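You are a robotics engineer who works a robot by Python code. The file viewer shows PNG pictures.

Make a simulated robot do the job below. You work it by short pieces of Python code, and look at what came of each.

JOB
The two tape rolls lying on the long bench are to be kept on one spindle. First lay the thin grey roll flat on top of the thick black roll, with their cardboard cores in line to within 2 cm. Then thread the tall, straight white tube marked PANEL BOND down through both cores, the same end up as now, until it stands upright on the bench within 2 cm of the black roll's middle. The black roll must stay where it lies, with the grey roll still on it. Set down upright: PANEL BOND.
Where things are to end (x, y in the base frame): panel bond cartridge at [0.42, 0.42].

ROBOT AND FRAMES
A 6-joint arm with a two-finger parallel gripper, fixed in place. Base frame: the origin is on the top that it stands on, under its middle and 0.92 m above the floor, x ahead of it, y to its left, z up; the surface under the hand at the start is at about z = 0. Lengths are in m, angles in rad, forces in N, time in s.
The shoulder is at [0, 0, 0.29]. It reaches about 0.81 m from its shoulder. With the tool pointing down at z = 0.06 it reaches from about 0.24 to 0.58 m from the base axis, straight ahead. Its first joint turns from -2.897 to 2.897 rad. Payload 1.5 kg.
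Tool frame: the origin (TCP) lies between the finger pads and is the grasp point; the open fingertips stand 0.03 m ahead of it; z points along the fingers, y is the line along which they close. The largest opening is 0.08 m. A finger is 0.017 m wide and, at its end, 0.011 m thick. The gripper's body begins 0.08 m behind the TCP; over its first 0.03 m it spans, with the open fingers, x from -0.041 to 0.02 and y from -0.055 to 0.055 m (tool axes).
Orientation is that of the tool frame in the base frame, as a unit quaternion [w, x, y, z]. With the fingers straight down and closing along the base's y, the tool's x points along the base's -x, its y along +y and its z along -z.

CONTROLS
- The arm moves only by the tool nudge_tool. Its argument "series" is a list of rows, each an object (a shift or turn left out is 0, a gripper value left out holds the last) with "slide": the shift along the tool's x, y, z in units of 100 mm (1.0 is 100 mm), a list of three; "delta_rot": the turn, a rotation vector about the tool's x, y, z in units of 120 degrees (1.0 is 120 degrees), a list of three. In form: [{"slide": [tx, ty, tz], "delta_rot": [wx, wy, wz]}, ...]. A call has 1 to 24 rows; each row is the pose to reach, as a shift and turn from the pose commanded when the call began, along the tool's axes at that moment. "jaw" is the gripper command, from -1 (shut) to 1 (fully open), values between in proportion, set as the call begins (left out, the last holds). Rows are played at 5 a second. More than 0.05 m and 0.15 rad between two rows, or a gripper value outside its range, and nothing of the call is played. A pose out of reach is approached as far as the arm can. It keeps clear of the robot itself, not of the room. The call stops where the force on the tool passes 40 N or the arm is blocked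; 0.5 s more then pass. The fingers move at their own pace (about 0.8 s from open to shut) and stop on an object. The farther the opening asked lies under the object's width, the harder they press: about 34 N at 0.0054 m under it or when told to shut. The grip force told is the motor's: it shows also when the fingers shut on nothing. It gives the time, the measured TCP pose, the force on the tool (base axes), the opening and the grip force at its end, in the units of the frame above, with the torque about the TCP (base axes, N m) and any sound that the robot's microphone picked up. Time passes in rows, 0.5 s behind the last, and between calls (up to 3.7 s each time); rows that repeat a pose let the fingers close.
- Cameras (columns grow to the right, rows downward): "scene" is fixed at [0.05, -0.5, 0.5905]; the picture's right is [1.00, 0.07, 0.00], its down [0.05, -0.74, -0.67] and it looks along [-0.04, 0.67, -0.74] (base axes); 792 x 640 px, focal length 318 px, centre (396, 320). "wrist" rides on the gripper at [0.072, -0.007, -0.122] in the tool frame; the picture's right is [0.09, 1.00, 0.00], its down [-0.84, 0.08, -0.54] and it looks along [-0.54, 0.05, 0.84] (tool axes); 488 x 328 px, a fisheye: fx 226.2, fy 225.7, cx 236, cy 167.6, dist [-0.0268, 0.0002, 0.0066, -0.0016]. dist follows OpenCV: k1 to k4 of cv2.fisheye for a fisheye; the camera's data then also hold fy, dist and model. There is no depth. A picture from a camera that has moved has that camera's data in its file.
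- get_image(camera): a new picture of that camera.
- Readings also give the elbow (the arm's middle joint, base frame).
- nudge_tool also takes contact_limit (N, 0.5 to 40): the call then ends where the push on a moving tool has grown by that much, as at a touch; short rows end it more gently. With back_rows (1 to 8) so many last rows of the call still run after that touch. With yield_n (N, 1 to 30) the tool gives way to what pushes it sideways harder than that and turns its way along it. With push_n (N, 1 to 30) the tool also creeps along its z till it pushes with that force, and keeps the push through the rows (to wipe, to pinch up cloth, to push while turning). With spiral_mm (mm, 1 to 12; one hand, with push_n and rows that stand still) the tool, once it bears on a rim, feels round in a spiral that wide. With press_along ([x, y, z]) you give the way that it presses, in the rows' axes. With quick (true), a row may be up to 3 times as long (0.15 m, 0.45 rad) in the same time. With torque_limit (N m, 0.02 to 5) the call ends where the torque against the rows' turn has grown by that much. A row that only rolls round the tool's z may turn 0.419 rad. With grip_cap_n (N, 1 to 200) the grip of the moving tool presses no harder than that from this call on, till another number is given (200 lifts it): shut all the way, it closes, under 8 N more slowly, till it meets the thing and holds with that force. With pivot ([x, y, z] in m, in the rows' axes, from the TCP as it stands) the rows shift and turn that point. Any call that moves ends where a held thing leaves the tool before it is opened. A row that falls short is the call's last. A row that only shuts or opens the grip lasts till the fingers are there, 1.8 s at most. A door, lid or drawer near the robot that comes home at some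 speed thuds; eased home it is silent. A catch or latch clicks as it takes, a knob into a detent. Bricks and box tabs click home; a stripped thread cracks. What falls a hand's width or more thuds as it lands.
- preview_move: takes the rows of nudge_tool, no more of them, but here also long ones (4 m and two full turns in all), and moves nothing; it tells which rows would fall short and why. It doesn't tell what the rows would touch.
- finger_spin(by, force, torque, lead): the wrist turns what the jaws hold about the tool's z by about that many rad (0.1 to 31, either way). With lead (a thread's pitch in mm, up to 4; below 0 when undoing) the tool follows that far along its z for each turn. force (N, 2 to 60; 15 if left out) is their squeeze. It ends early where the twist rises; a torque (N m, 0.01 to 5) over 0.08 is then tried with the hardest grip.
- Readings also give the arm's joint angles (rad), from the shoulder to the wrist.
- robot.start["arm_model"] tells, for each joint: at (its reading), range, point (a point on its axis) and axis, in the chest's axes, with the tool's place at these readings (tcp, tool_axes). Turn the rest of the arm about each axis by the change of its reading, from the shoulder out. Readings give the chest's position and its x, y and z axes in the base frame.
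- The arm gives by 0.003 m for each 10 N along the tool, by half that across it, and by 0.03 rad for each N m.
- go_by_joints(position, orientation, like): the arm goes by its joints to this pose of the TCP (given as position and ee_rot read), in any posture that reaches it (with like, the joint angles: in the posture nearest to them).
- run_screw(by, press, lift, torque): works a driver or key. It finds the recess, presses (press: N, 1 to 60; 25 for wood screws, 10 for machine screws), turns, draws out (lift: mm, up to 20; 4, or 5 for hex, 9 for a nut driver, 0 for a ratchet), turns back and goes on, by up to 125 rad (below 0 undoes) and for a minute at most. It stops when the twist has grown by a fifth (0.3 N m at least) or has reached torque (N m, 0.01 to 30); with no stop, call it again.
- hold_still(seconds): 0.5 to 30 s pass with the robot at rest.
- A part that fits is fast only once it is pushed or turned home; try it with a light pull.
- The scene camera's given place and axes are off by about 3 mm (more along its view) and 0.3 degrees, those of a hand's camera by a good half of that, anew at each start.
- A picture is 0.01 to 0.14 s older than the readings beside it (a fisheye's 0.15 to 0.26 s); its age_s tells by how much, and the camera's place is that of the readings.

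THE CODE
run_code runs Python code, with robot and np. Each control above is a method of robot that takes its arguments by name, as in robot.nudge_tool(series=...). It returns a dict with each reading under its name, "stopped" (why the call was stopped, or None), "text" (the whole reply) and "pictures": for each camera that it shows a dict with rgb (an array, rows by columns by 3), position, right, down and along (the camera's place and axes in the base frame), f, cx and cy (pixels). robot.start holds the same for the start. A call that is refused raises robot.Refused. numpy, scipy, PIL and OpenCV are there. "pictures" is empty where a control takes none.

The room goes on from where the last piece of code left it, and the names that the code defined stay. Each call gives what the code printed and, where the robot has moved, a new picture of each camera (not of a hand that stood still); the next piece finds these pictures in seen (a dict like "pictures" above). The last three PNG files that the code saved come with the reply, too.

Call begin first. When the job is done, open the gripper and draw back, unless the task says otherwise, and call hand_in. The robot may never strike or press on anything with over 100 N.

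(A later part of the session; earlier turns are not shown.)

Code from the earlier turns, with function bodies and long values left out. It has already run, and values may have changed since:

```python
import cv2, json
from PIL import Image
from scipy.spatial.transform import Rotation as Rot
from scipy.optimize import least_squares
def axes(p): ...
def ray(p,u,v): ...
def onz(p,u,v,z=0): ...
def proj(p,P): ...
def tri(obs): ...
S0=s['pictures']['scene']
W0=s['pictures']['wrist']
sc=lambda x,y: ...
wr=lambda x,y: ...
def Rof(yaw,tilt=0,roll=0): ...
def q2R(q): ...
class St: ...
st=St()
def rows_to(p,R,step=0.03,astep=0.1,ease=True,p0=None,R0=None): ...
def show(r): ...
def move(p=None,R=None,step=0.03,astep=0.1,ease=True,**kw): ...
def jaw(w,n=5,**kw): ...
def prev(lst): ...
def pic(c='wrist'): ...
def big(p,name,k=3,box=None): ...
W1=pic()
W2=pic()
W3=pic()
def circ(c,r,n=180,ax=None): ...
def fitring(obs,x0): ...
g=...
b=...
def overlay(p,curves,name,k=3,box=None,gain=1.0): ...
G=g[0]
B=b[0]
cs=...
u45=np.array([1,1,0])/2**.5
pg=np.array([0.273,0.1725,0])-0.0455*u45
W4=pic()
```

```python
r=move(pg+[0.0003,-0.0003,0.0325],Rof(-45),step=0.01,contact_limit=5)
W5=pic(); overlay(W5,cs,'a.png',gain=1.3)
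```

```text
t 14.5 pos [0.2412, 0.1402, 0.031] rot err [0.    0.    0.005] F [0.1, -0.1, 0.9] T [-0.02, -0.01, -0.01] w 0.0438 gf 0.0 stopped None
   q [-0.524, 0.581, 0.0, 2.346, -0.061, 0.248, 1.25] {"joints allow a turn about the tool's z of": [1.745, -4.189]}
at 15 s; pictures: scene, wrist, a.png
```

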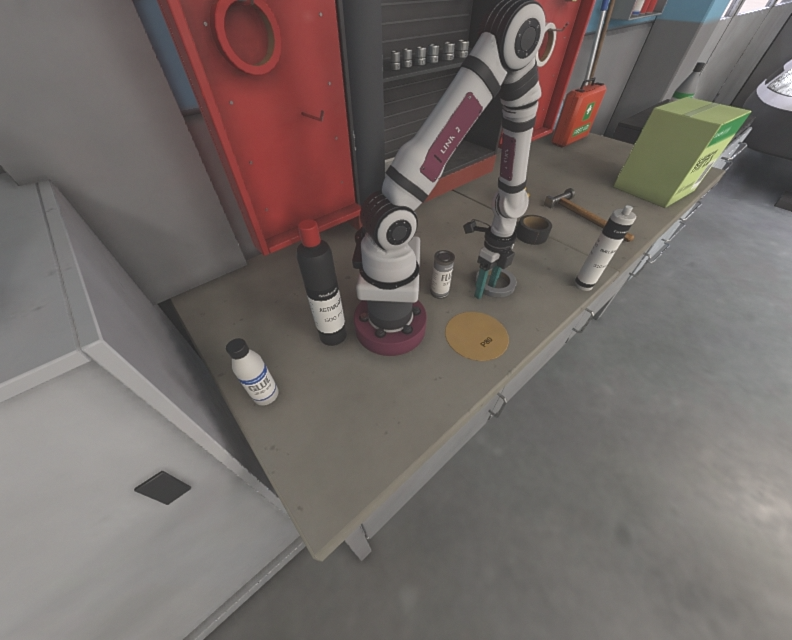

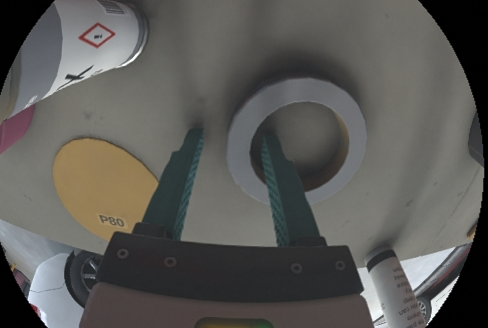

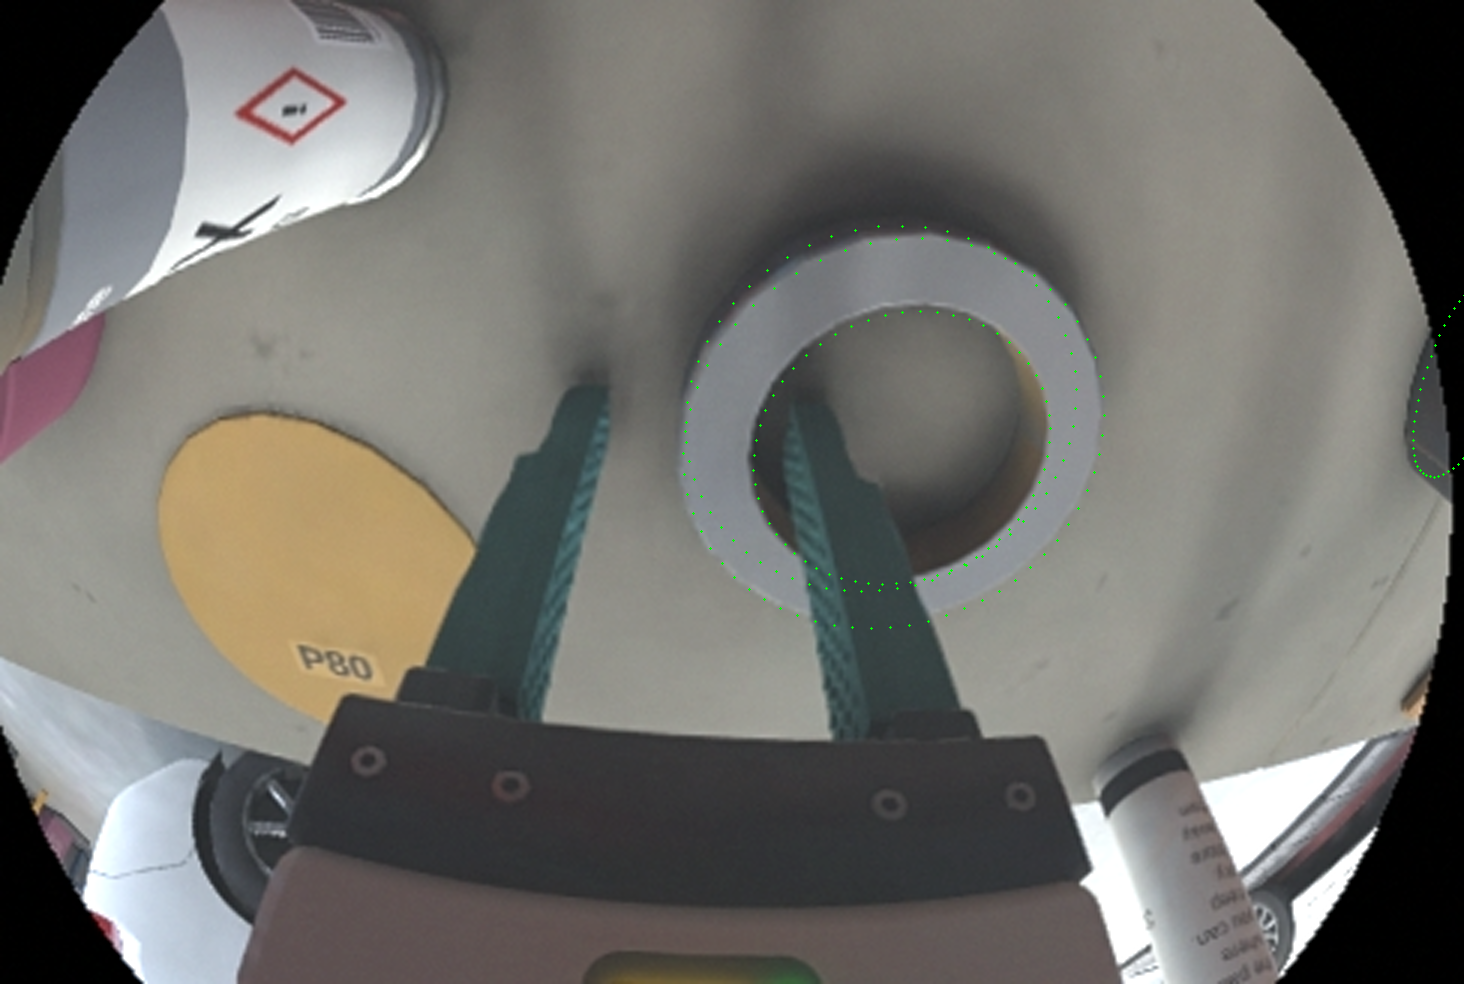

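```python
r=move(st.p+0.003*u45+[0,0,0.001])
r0=robot.hold_still(seconds=1); show(r0)
r=jaw(0,n=8,grip_cap_n=30)
W6=pic(); big(W6,'a.png'); zg=r['position'][2]
r=move(st.p+[0,0,0.03],step=0.008)
r0=robot.hold_still(seconds=1); show(r0)
W7=pic(); big(W7,'b.png')
```

```text
t 15.1 pos [0.244, 0.1413, 0.0339] rot err [ 0.002 -0.001  0.005] F [-0.7, -0.2, -0.8] T [0.02, -0.01, -0.01] w 0.0438 gf 0.1 stopped None
   q [-0.527, 0.581, 0.0, 2.332, -0.066, 0.267, 1.25] {"joints allow a turn about the tool's z of": [1.745, -4.189]}
t 16.1 pos [0.2438, 0.1412, 0.0339] rot err [0.    0.    0.005] F [0.3, -0.5, 0.8] T [0.0, 0.0, -0.01] w 0.0438 gf 0.1 stopped None
   q [-0.527, 0.581, 0.0, 2.332, -0.066, 0.265, 1.248] {'mean force': [-0.06, -0.18, 0.0]}
t 18.7 pos [0.2439, 0.1412, 0.0339] rot err [ 0.002 -0.001  0.005] F [1.4, 0.0, 0.1] T [-0.02, 0.05, 0.01] w 0.0196 gf 29.9 stopped None
   q [-0.527, 0.581, 0.0, 2.332, -0.068, 0.265, 1.25] {'mean force': [0.02, -0.16, 0.31], "joints allow a turn about the tool's z of": [1.745, -4.189]}
t 20.2 pos [0.2435, 0.1418, 0.0633] rot err [0.004 0.    0.003] F [0.4, 0.3, -1.0] T [-0.04, 0.02, 0.03] w 0.0195 gf 30.3 stopped None
   q [-0.527, 0.471, 0.0, 2.34, -0.098, 0.386, 1.22] {"joints allow a turn about the tool's z of": [1.745, -4.189]}
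t 21.2 pos [0.2437, 0.1419, 0.0632] rot err [0.004 0.    0.003] F [0.1, 0.9, 0.0] T [-0.04, 0.05, 0.03] w 0.0195 gf 29.4 stopped None
   q [-0.527, 0.473, 0.0, 2.34, -0.098, 0.384, 1.22] {'mean force': [-0.08, -0.09, -1.4]}
at 21 s; pictures: scene, wrist, a.png, b.png
```

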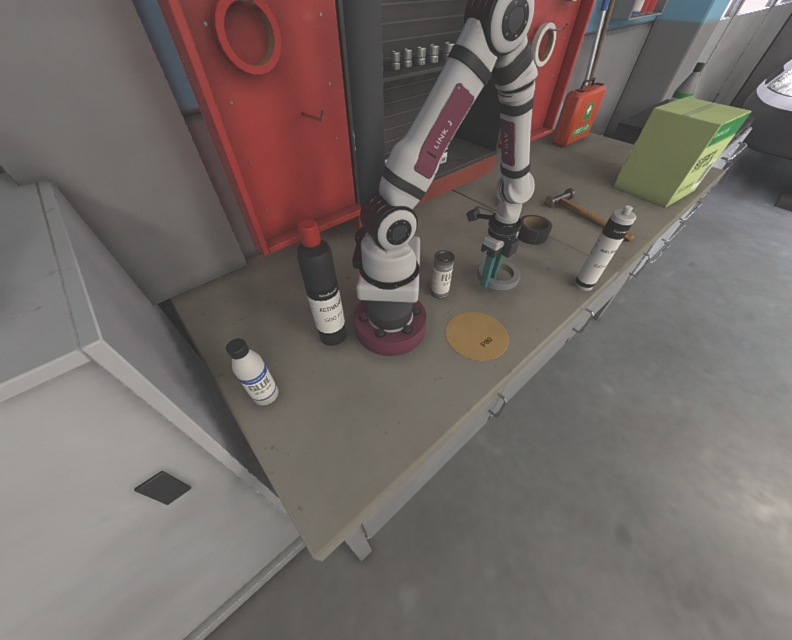

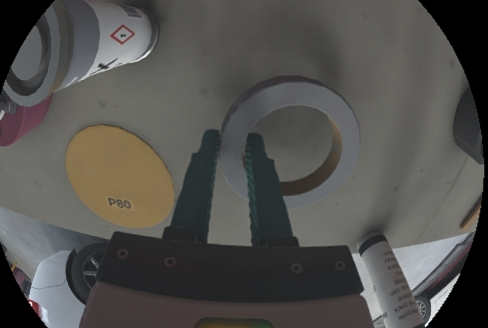

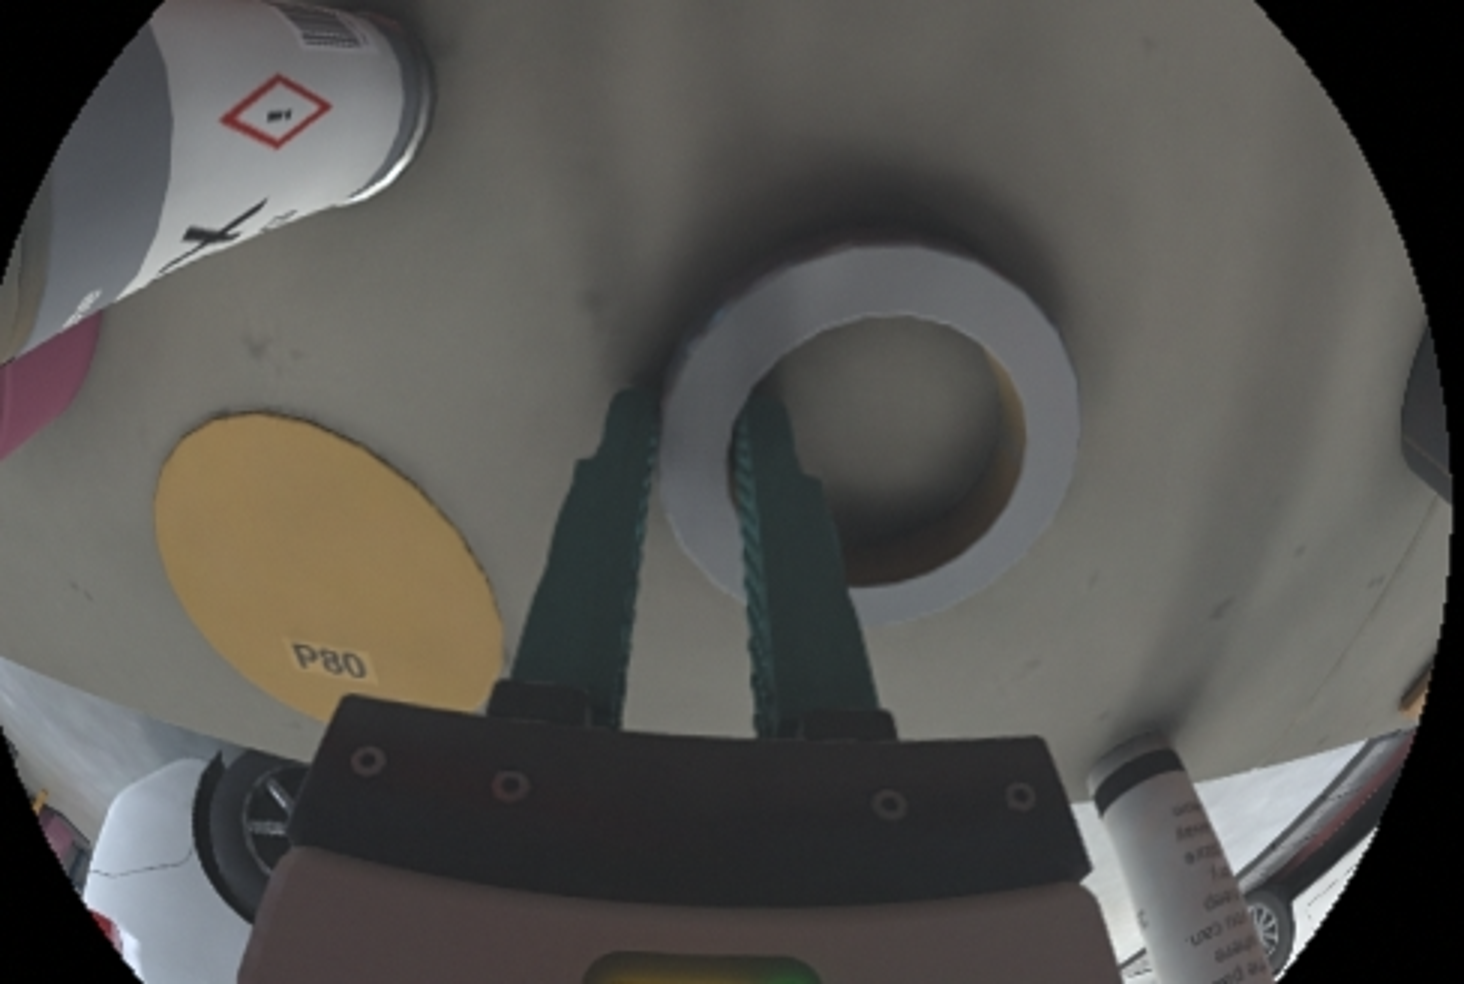

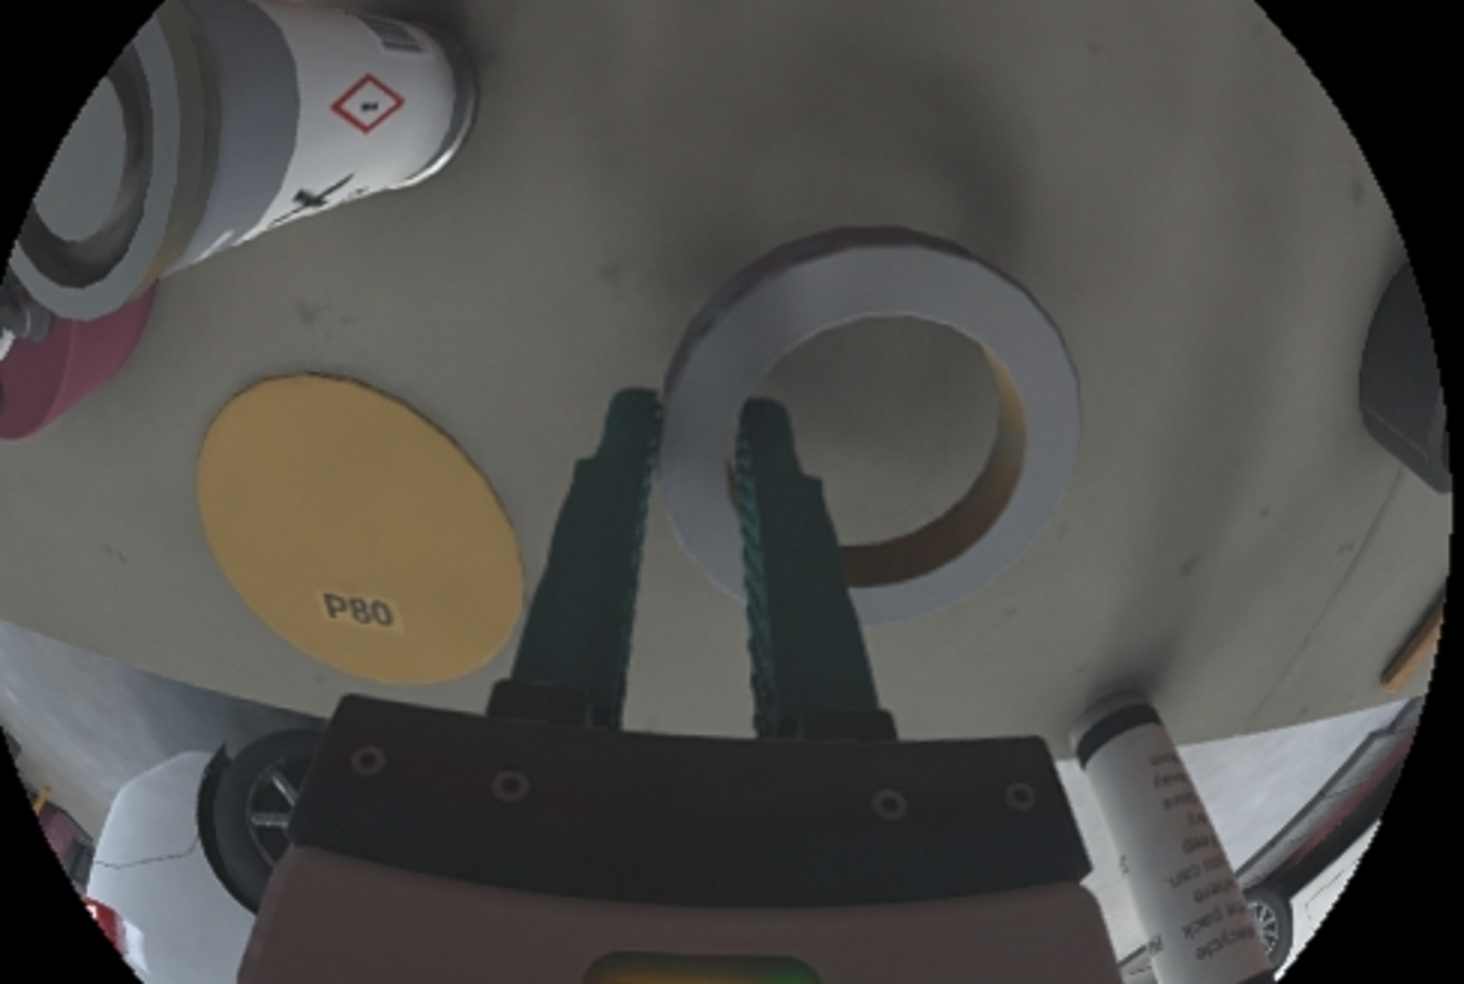

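```python
r=move([st.p[0]+0.005,st.p[1]+0.005,0.125],step=0.015)
pb=np.array([0.423,0.415,0])-0.046*u45
r=move(pb+[0,0,0.125],step=0.02)
W8=pic(); big(W8,'a.png')
r=move(pb+[0,0,0.10],step=0.01)
W9=pic(); overlay(W9,cs[3:],'b.png',gain=1.5)
big(pic('scene'),'c.png',k=8,box=(480,170,600,270))
```

```text
t 23.1 pos [0.248, 0.1473, 0.124] rot err [0.004 0.    0.003] F [-0.9, 0.2, -1.0] T [-0.05, 0.07, -0.01] w 0.0195 gf 29.5 stopped None
   q [-0.536, 0.284, 0.0, 2.288, -0.171, 0.663, 1.154] {"joints allow a turn about the tool's z of": [1.745, -4.189]}
t 27.6 pos [0.3912, 0.3804, 0.1249] rot err [-0.003 -0.001  0.   ] F [0.8, 0.2, -1.4] T [-0.04, 0.07, -0.02] w 0.0195 gf 29.3 stopped None
   q [-0.773, 1.026, 0.0, 0.901, -0.412, 1.433, 1.15] {"joints allow a turn about the tool's z of": [1.745, -4.014]}
t 28.7 pos [0.3903, 0.3816, 0.0994] rot err [-0.004 -0.     0.003] F [-1.0, -1.0, -1.3] T [-0.06, 0.04, 0.02] w 0.0195 gf 30.0 stopped None
   q [-0.773, 1.065, 0.0, 0.916, -0.387, 1.367, 1.175] {"joints allow a turn about the tool's z of": [1.745, -4.189]}
at 29 s; pictures: scene, wrist, a.png, b.png, c.png
```

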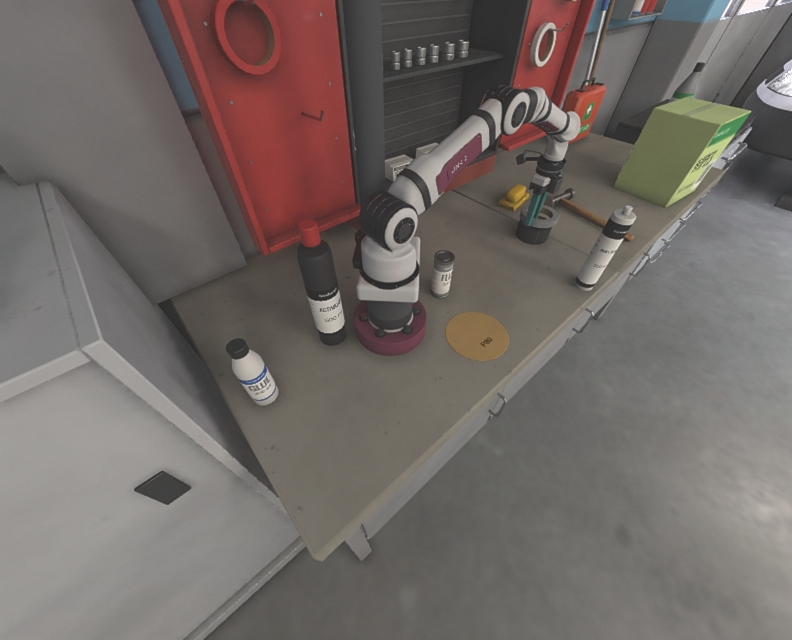

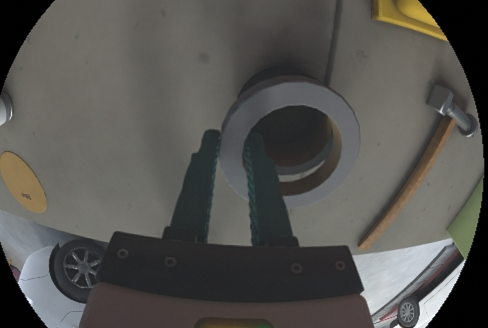

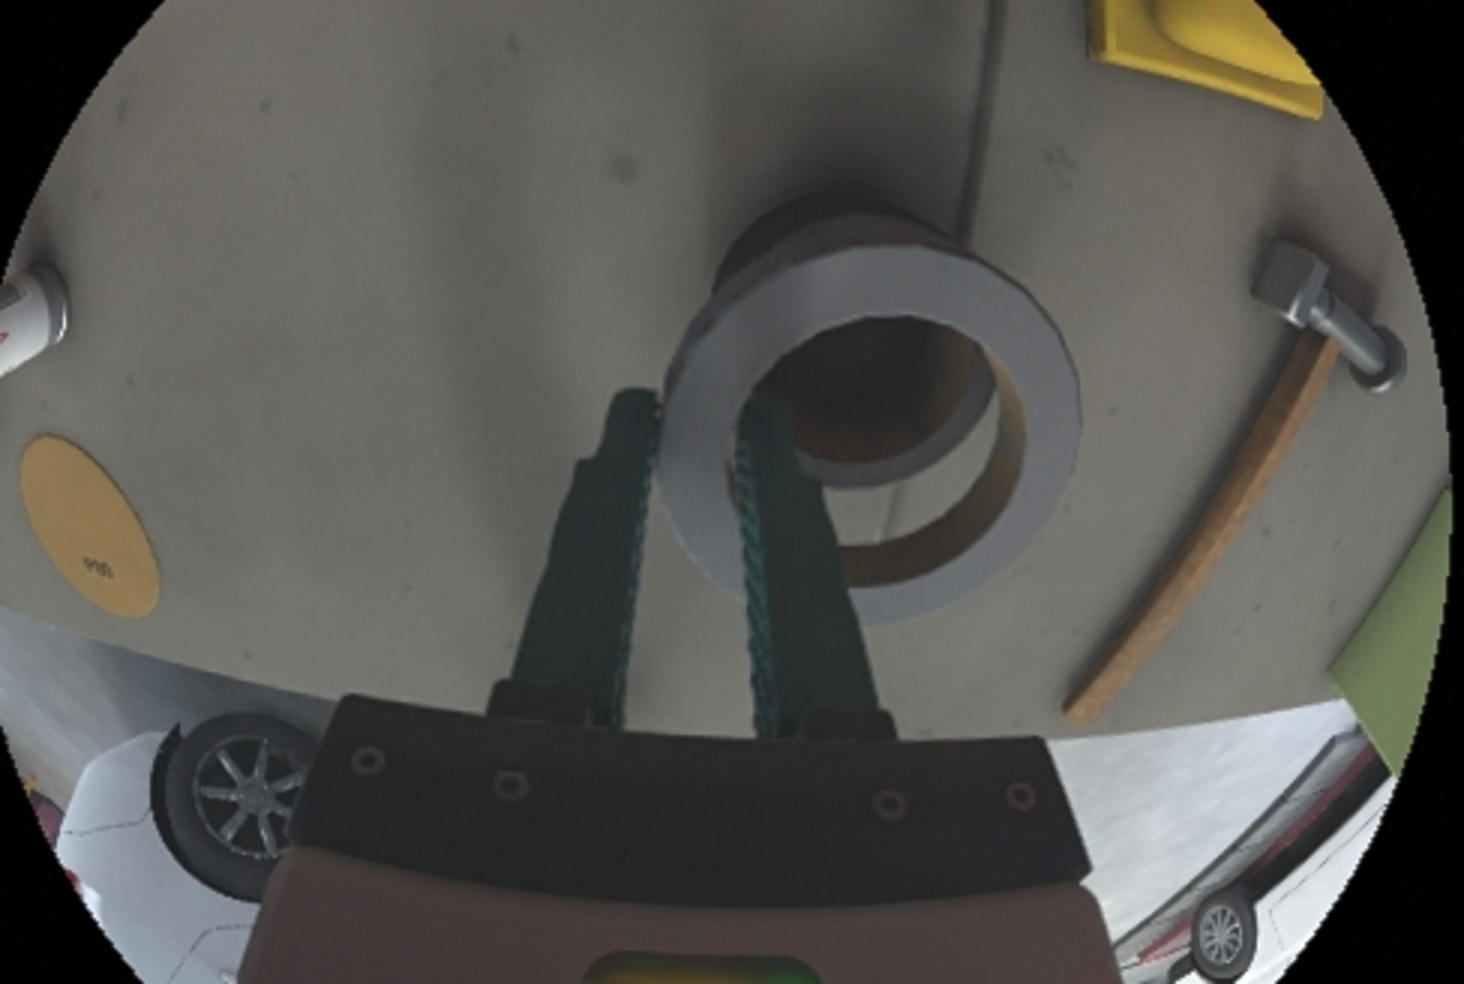

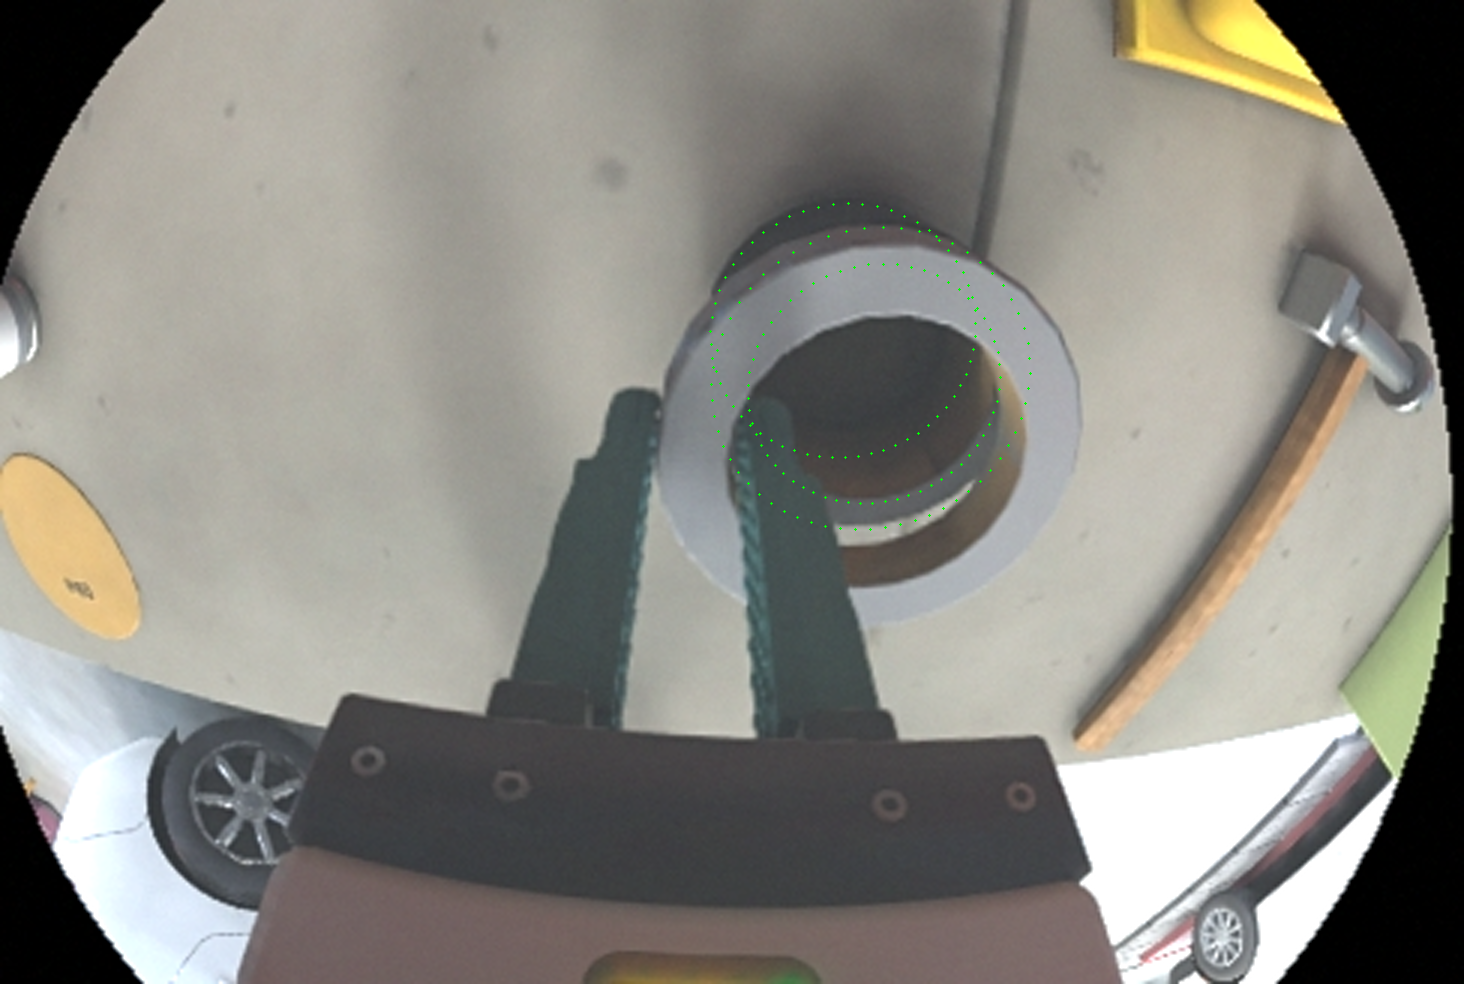

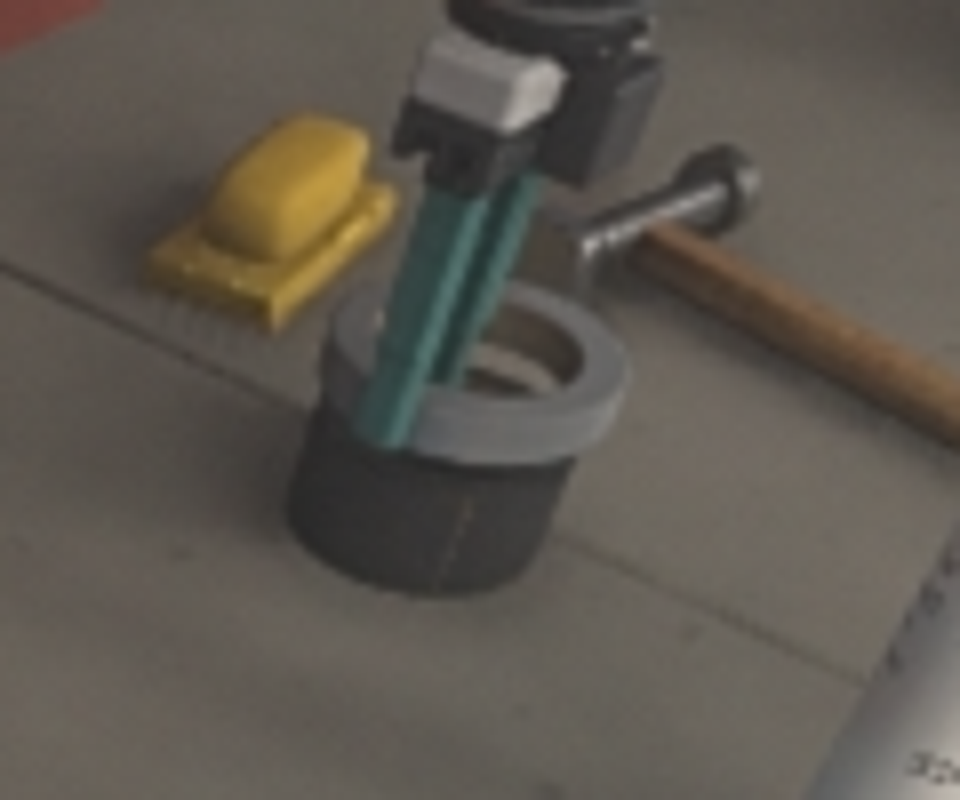

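```python
def fitxy(p,z,sets,x0):
    def f(x):
        out=[]
        for rad,dz,pts in sets:
            for q in pts:
                P=onz(p,*wr(*q),z+dz); out.append(np.hypot(P[0]-x[0],P[1]-x[1])-rad)
        return np.array(out)
    r=least_squares(f,x0); return r.x,r.fun
for th in (0.018,0.020):
  zt=0.0994-0.0339+th
  print(th,fitxy(W9,zt,[(0.054,0,[(660,450),(1081,420),(900,245),(880,625),(750,288),(1015,574)]),(0.0375,0,[(728,460),(1026,440),(890,316),(860,587)])],[.42,.42]))
for zt in (0.048,0.05):
  print(zt,fitxy(W8,zt,[(0.048,0,[(850,488),(960,443),(860,213)]),(0.0378,0,[(855,463),(945,425)])],[.42,.42]))
  print(zt,fitxy(W2,zt,[(0.048,0,[(994,342),(863,225),(735,350),(850,470)]),(0.0378,0,[(766,350),(967,345),(863,254)])],[.42,.42]))
  print(zt,fitxy(W1,zt,[(0.048,0,[(584,505),(781,510),(683,589),(683,425)]),(0.0378,0,[(606,510),(760,513),(683,448),(683,576)])],[.42,.42]))
```

```text
0.018 (array([0.4241, 0.4102]), array([ 0.0004, -0.0002,  0.    , -0.0011,  0.001 ,  0.0029,  0.0009,
       -0.    ,  0.0004,  0.0005]))
0.02 (array([0.4229, 0.4104]), array([-0.0004, -0.0009, -0.0006, -0.0019,  0.0003,  0.0021,  0.0003,
       -0.0005,  0.    , -0.0002]))
0.048 (array([0.4237, 0.4179]), array([-0.0004, -0.0004, -0.0006, -0.0002,  0.0003]))
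0.048 (array([0.4235, 0.417 ]), array([ 0.0002, -0.0002,  0.0002, -0.0005, -0.0004, -0.0005, -0.0002]))
0.048 (array([0.4277, 0.4211]), array([ 0.0004,  0.0001, -0.0007,  0.0007, -0.0003,  0.    , -0.0009,
        0.0006]))
0.05 (array([0.4225, 0.4178]), array([-0.0007, -0.0004, -0.0013, -0.0004,  0.0003]))
0.05 (array([0.4228, 0.417 ]), array([-0.0002, -0.0005, -0.0002, -0.0011, -0.0007, -0.0009, -0.0004]))
0.05 (array([0.4268, 0.4202]), array([ 0.0001, -0.0003, -0.0011,  0.0004, -0.0006, -0.0002, -0.0011,
        0.0003]))
at 29 s; pictures: none, as the robot has not moved
```

```python
r=move(st.p+[-0.0003,0.0066,-0.008],step=0.005)
W10=pic(); big(W10,'a.png')
r=move([st.p[0],st.p[1],0.078],step=0.002,ease=False,contact_limit=3)
r0=robot.hold_still(seconds=1); show(r0)
W11=pic(); overlay(W11,[],'b.png',gain=1.5)
big(pic('scene'),'c.png',k=8,box=(480,170,600,270))
```

```text
t 29.9 pos [0.3904, 0.3885, 0.0926] rot err [-0.004 -0.     0.003] F [-0.1, -0.9, -0.2] T [-0.02, 0.04, 0.04] w 0.0195 gf 29.4 stopped None
   q [-0.784, 1.096, 0.0, 0.881, -0.389, 1.372, 1.183] {"joints allow a turn about the tool's z of": [1.745, -4.189]}
!! short/stop: t: 31.9
position: [0.3901, 0.3887, 0.0811]
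ee_rot: [0.001, 0.384, 0.923, 0.002]
force: [0.2, -0.4, -0.2]
ft_torque: [-0.05, 0.0, 0.04]
width: 0.0195
gripper_force: 29.8
joint angles: [-0.782, 1.115, 0.0, 0.881, -0.38, 1.346, 1.192]
elbow: [0.2001, 0.1968, 0.3947]
joints allow a turn about the tool's z of: [1.745, -4.189]
chest position: [0.0004, 0.0003, 0.2903]
chest axes: [[1.0, 0.0, 0.0], [0.0, 1.0, 0.0], [0.0, 0.0, 1.0]]
stopped in row 7: the force on the tool changed by as much as was asked; the commanded pose now lies on the row's line, as far along as the tool got
t 31.9 pos [0.3901, 0.3887, 0.0811] rot err [0. 0. 0.] F [0.2, -0.4, -0.2] T [-0.05, 0.0, 0.04] w 0.0195 gf 29.8 stopped stopped in row 7: the force on the tool changed by as much as was asked; the commanded pose now lies on the row's line, as far along as the tool got
   q [-0.782, 1.115, 0.0, 0.881, -0.38, 1.346, 1.192] {"joints allow a turn about the tool's z of": [1.745, -4.189], 'stopped in row 7': "the force on the tool changed by as much as was asked; the commanded pose now lies on the row's line, as far along as the tool got"}
t 32.9 pos [0.3901, 0.3887, 0.0811] rot err [-0.002  0.001  0.   ] F [0.6, 0.7, -0.1] T [-0.05, 0.02, 0.0] w 0.0195 gf 29.5 stopped None
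   q [-0.782, 1.115, 0.0, 0.881, -0.379, 1.346, 1.192] {'mean force': [0.11, 0.02, 0.05]}
at 33 s; pictures: scene, wrist, a.png, b.png, c.png
```

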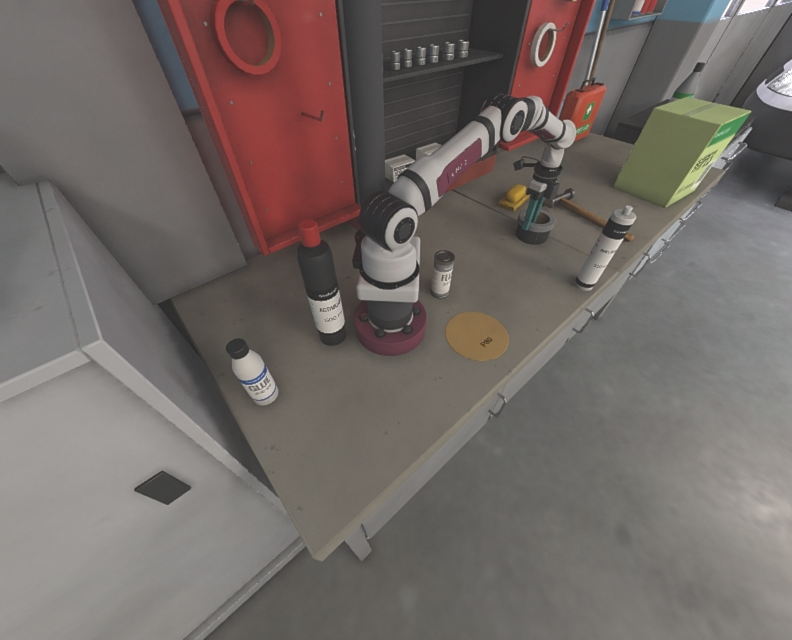

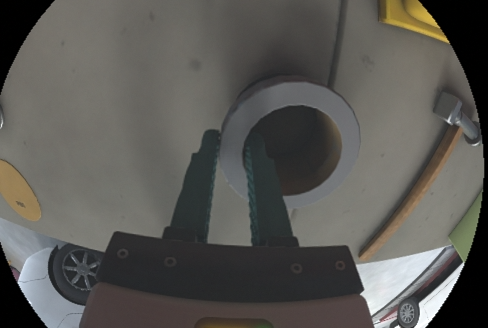

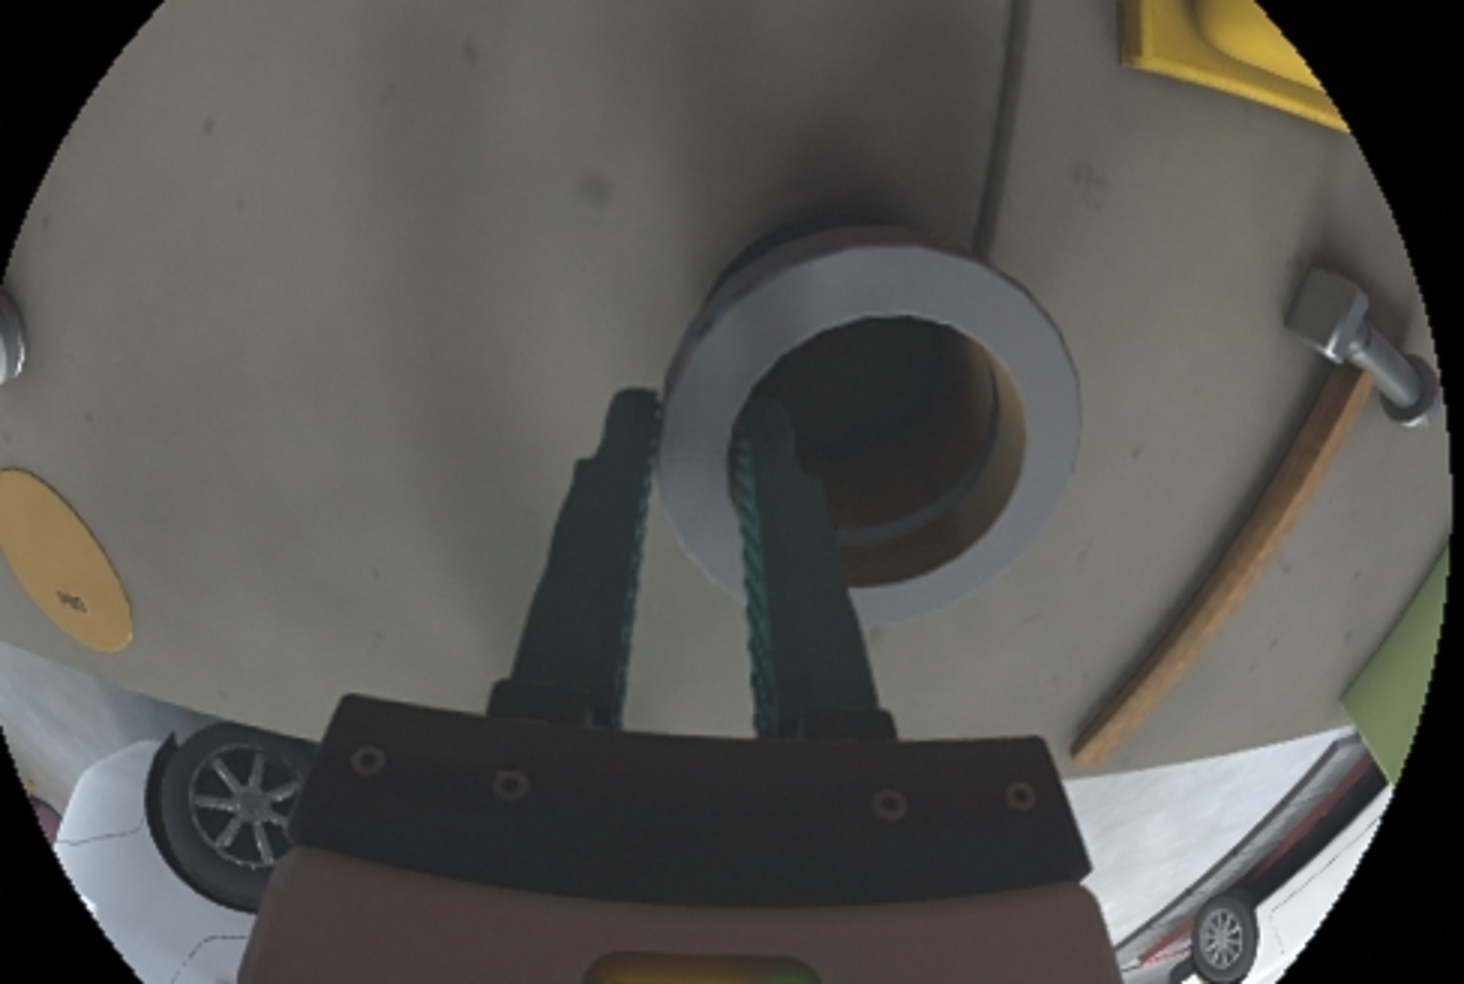

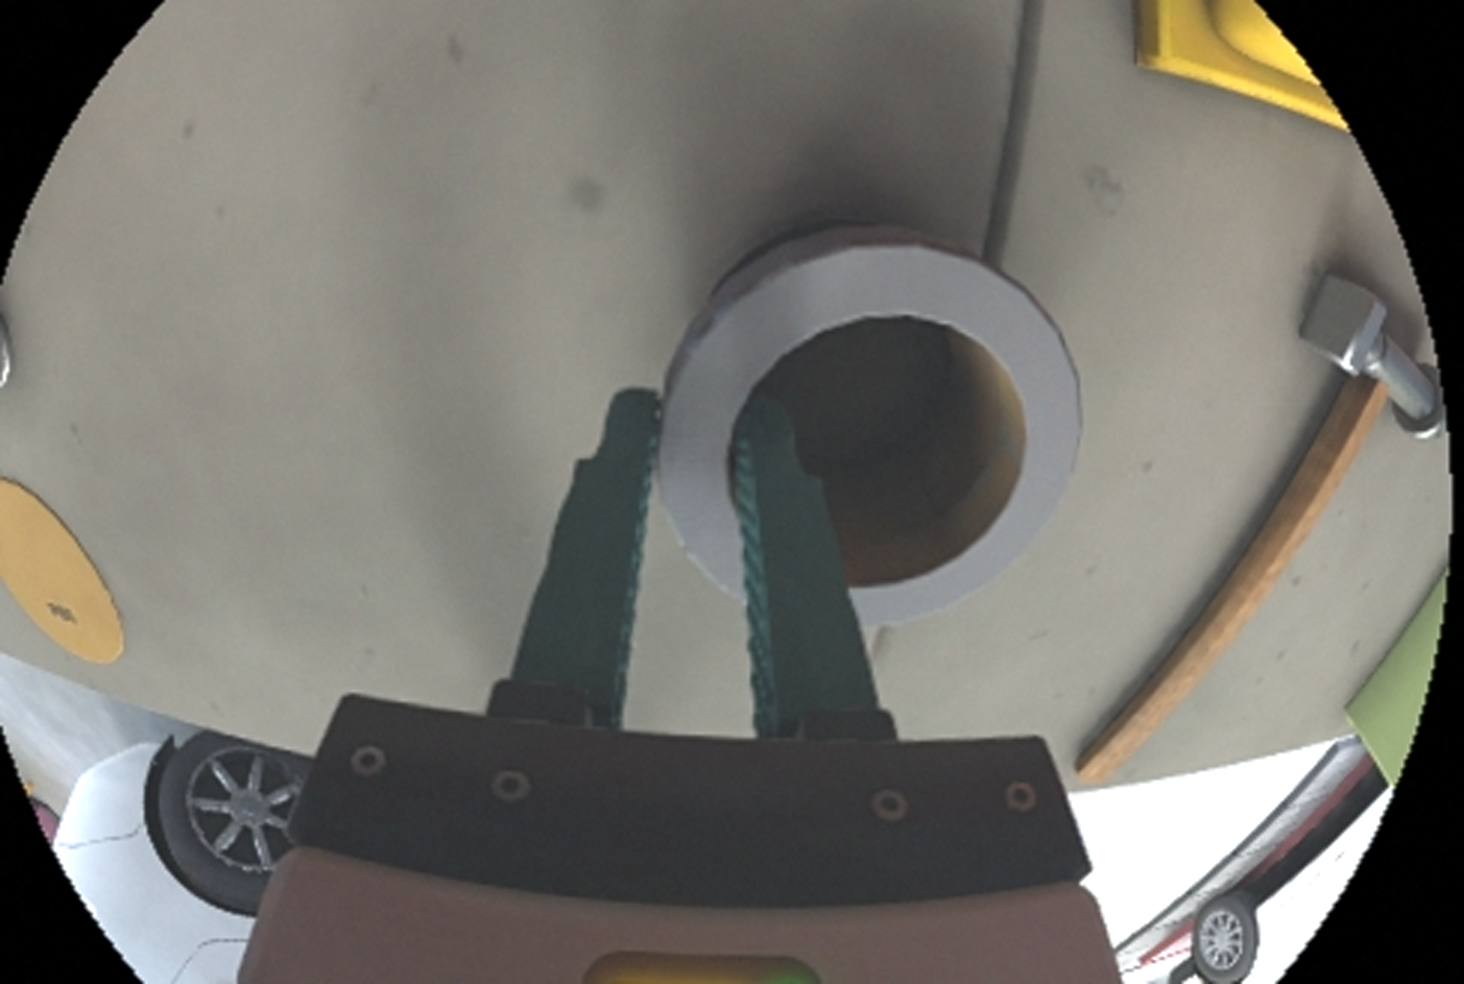

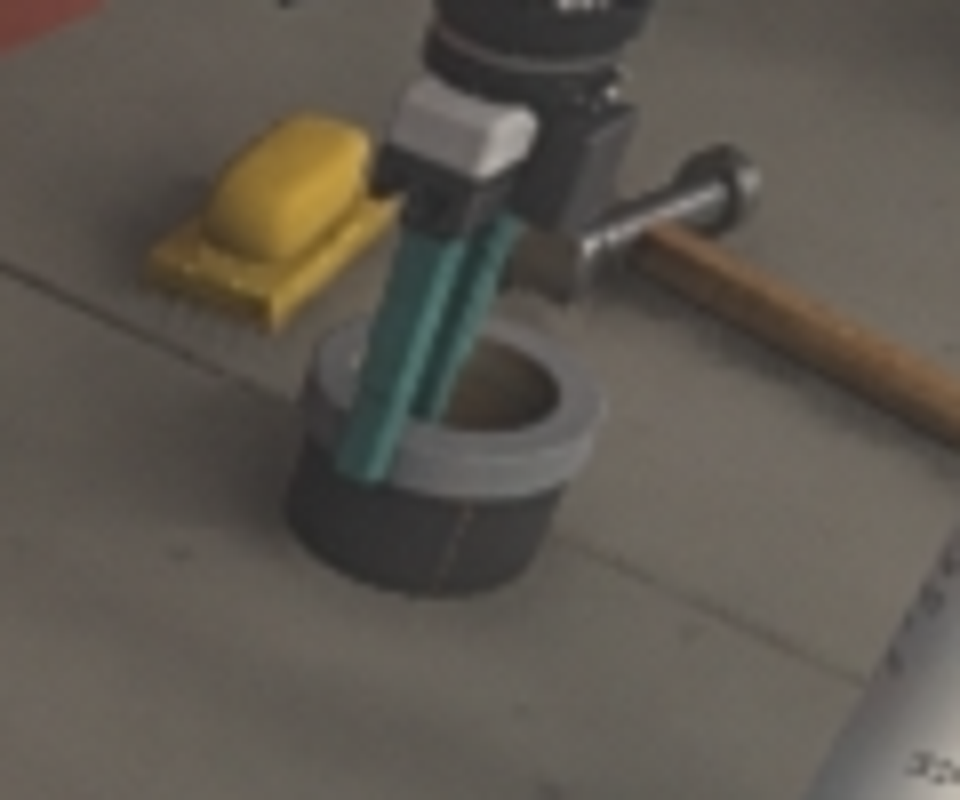

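```python
r=jaw(0.042,n=6)
st.R=Rof(-45) if False else st.R
r=move(st.p+[0,0,0.06],step=0.01)
W12=pic(); overlay(W12,[],'a.png',gain=1.5)
big(pic('scene'),'c.png',k=8,box=(480,170,600,270))
```

```text
t 34.7 pos [0.3901, 0.3887, 0.0811] rot err [-0.002  0.001  0.   ] F [-0.5, 0.5, 0.5] T [-0.01, 0.05, 0.03] w 0.0417 gf 0.1 stopped None
   q [-0.782, 1.115, 0.0, 0.881, -0.379, 1.346, 1.192] {'mean force': [-0.14, -0.08, -0.02], "joints allow a turn about the tool's z of": [1.745, -4.189]}
t 36.8 pos [0.3902, 0.3885, 0.1411] rot err [-0.002  0.001  0.   ] F [0.0, -0.9, -0.1] T [0.06, 0.03, -0.02] w 0.0417 gf 0.1 stopped None
   q [-0.782, 1.035, 0.0, 0.826, -0.443, 1.517, 1.127] {"joints allow a turn about the tool's z of": [1.745, -4.014]}
at 37 s; pictures: scene, wrist, a.png, c.png
```

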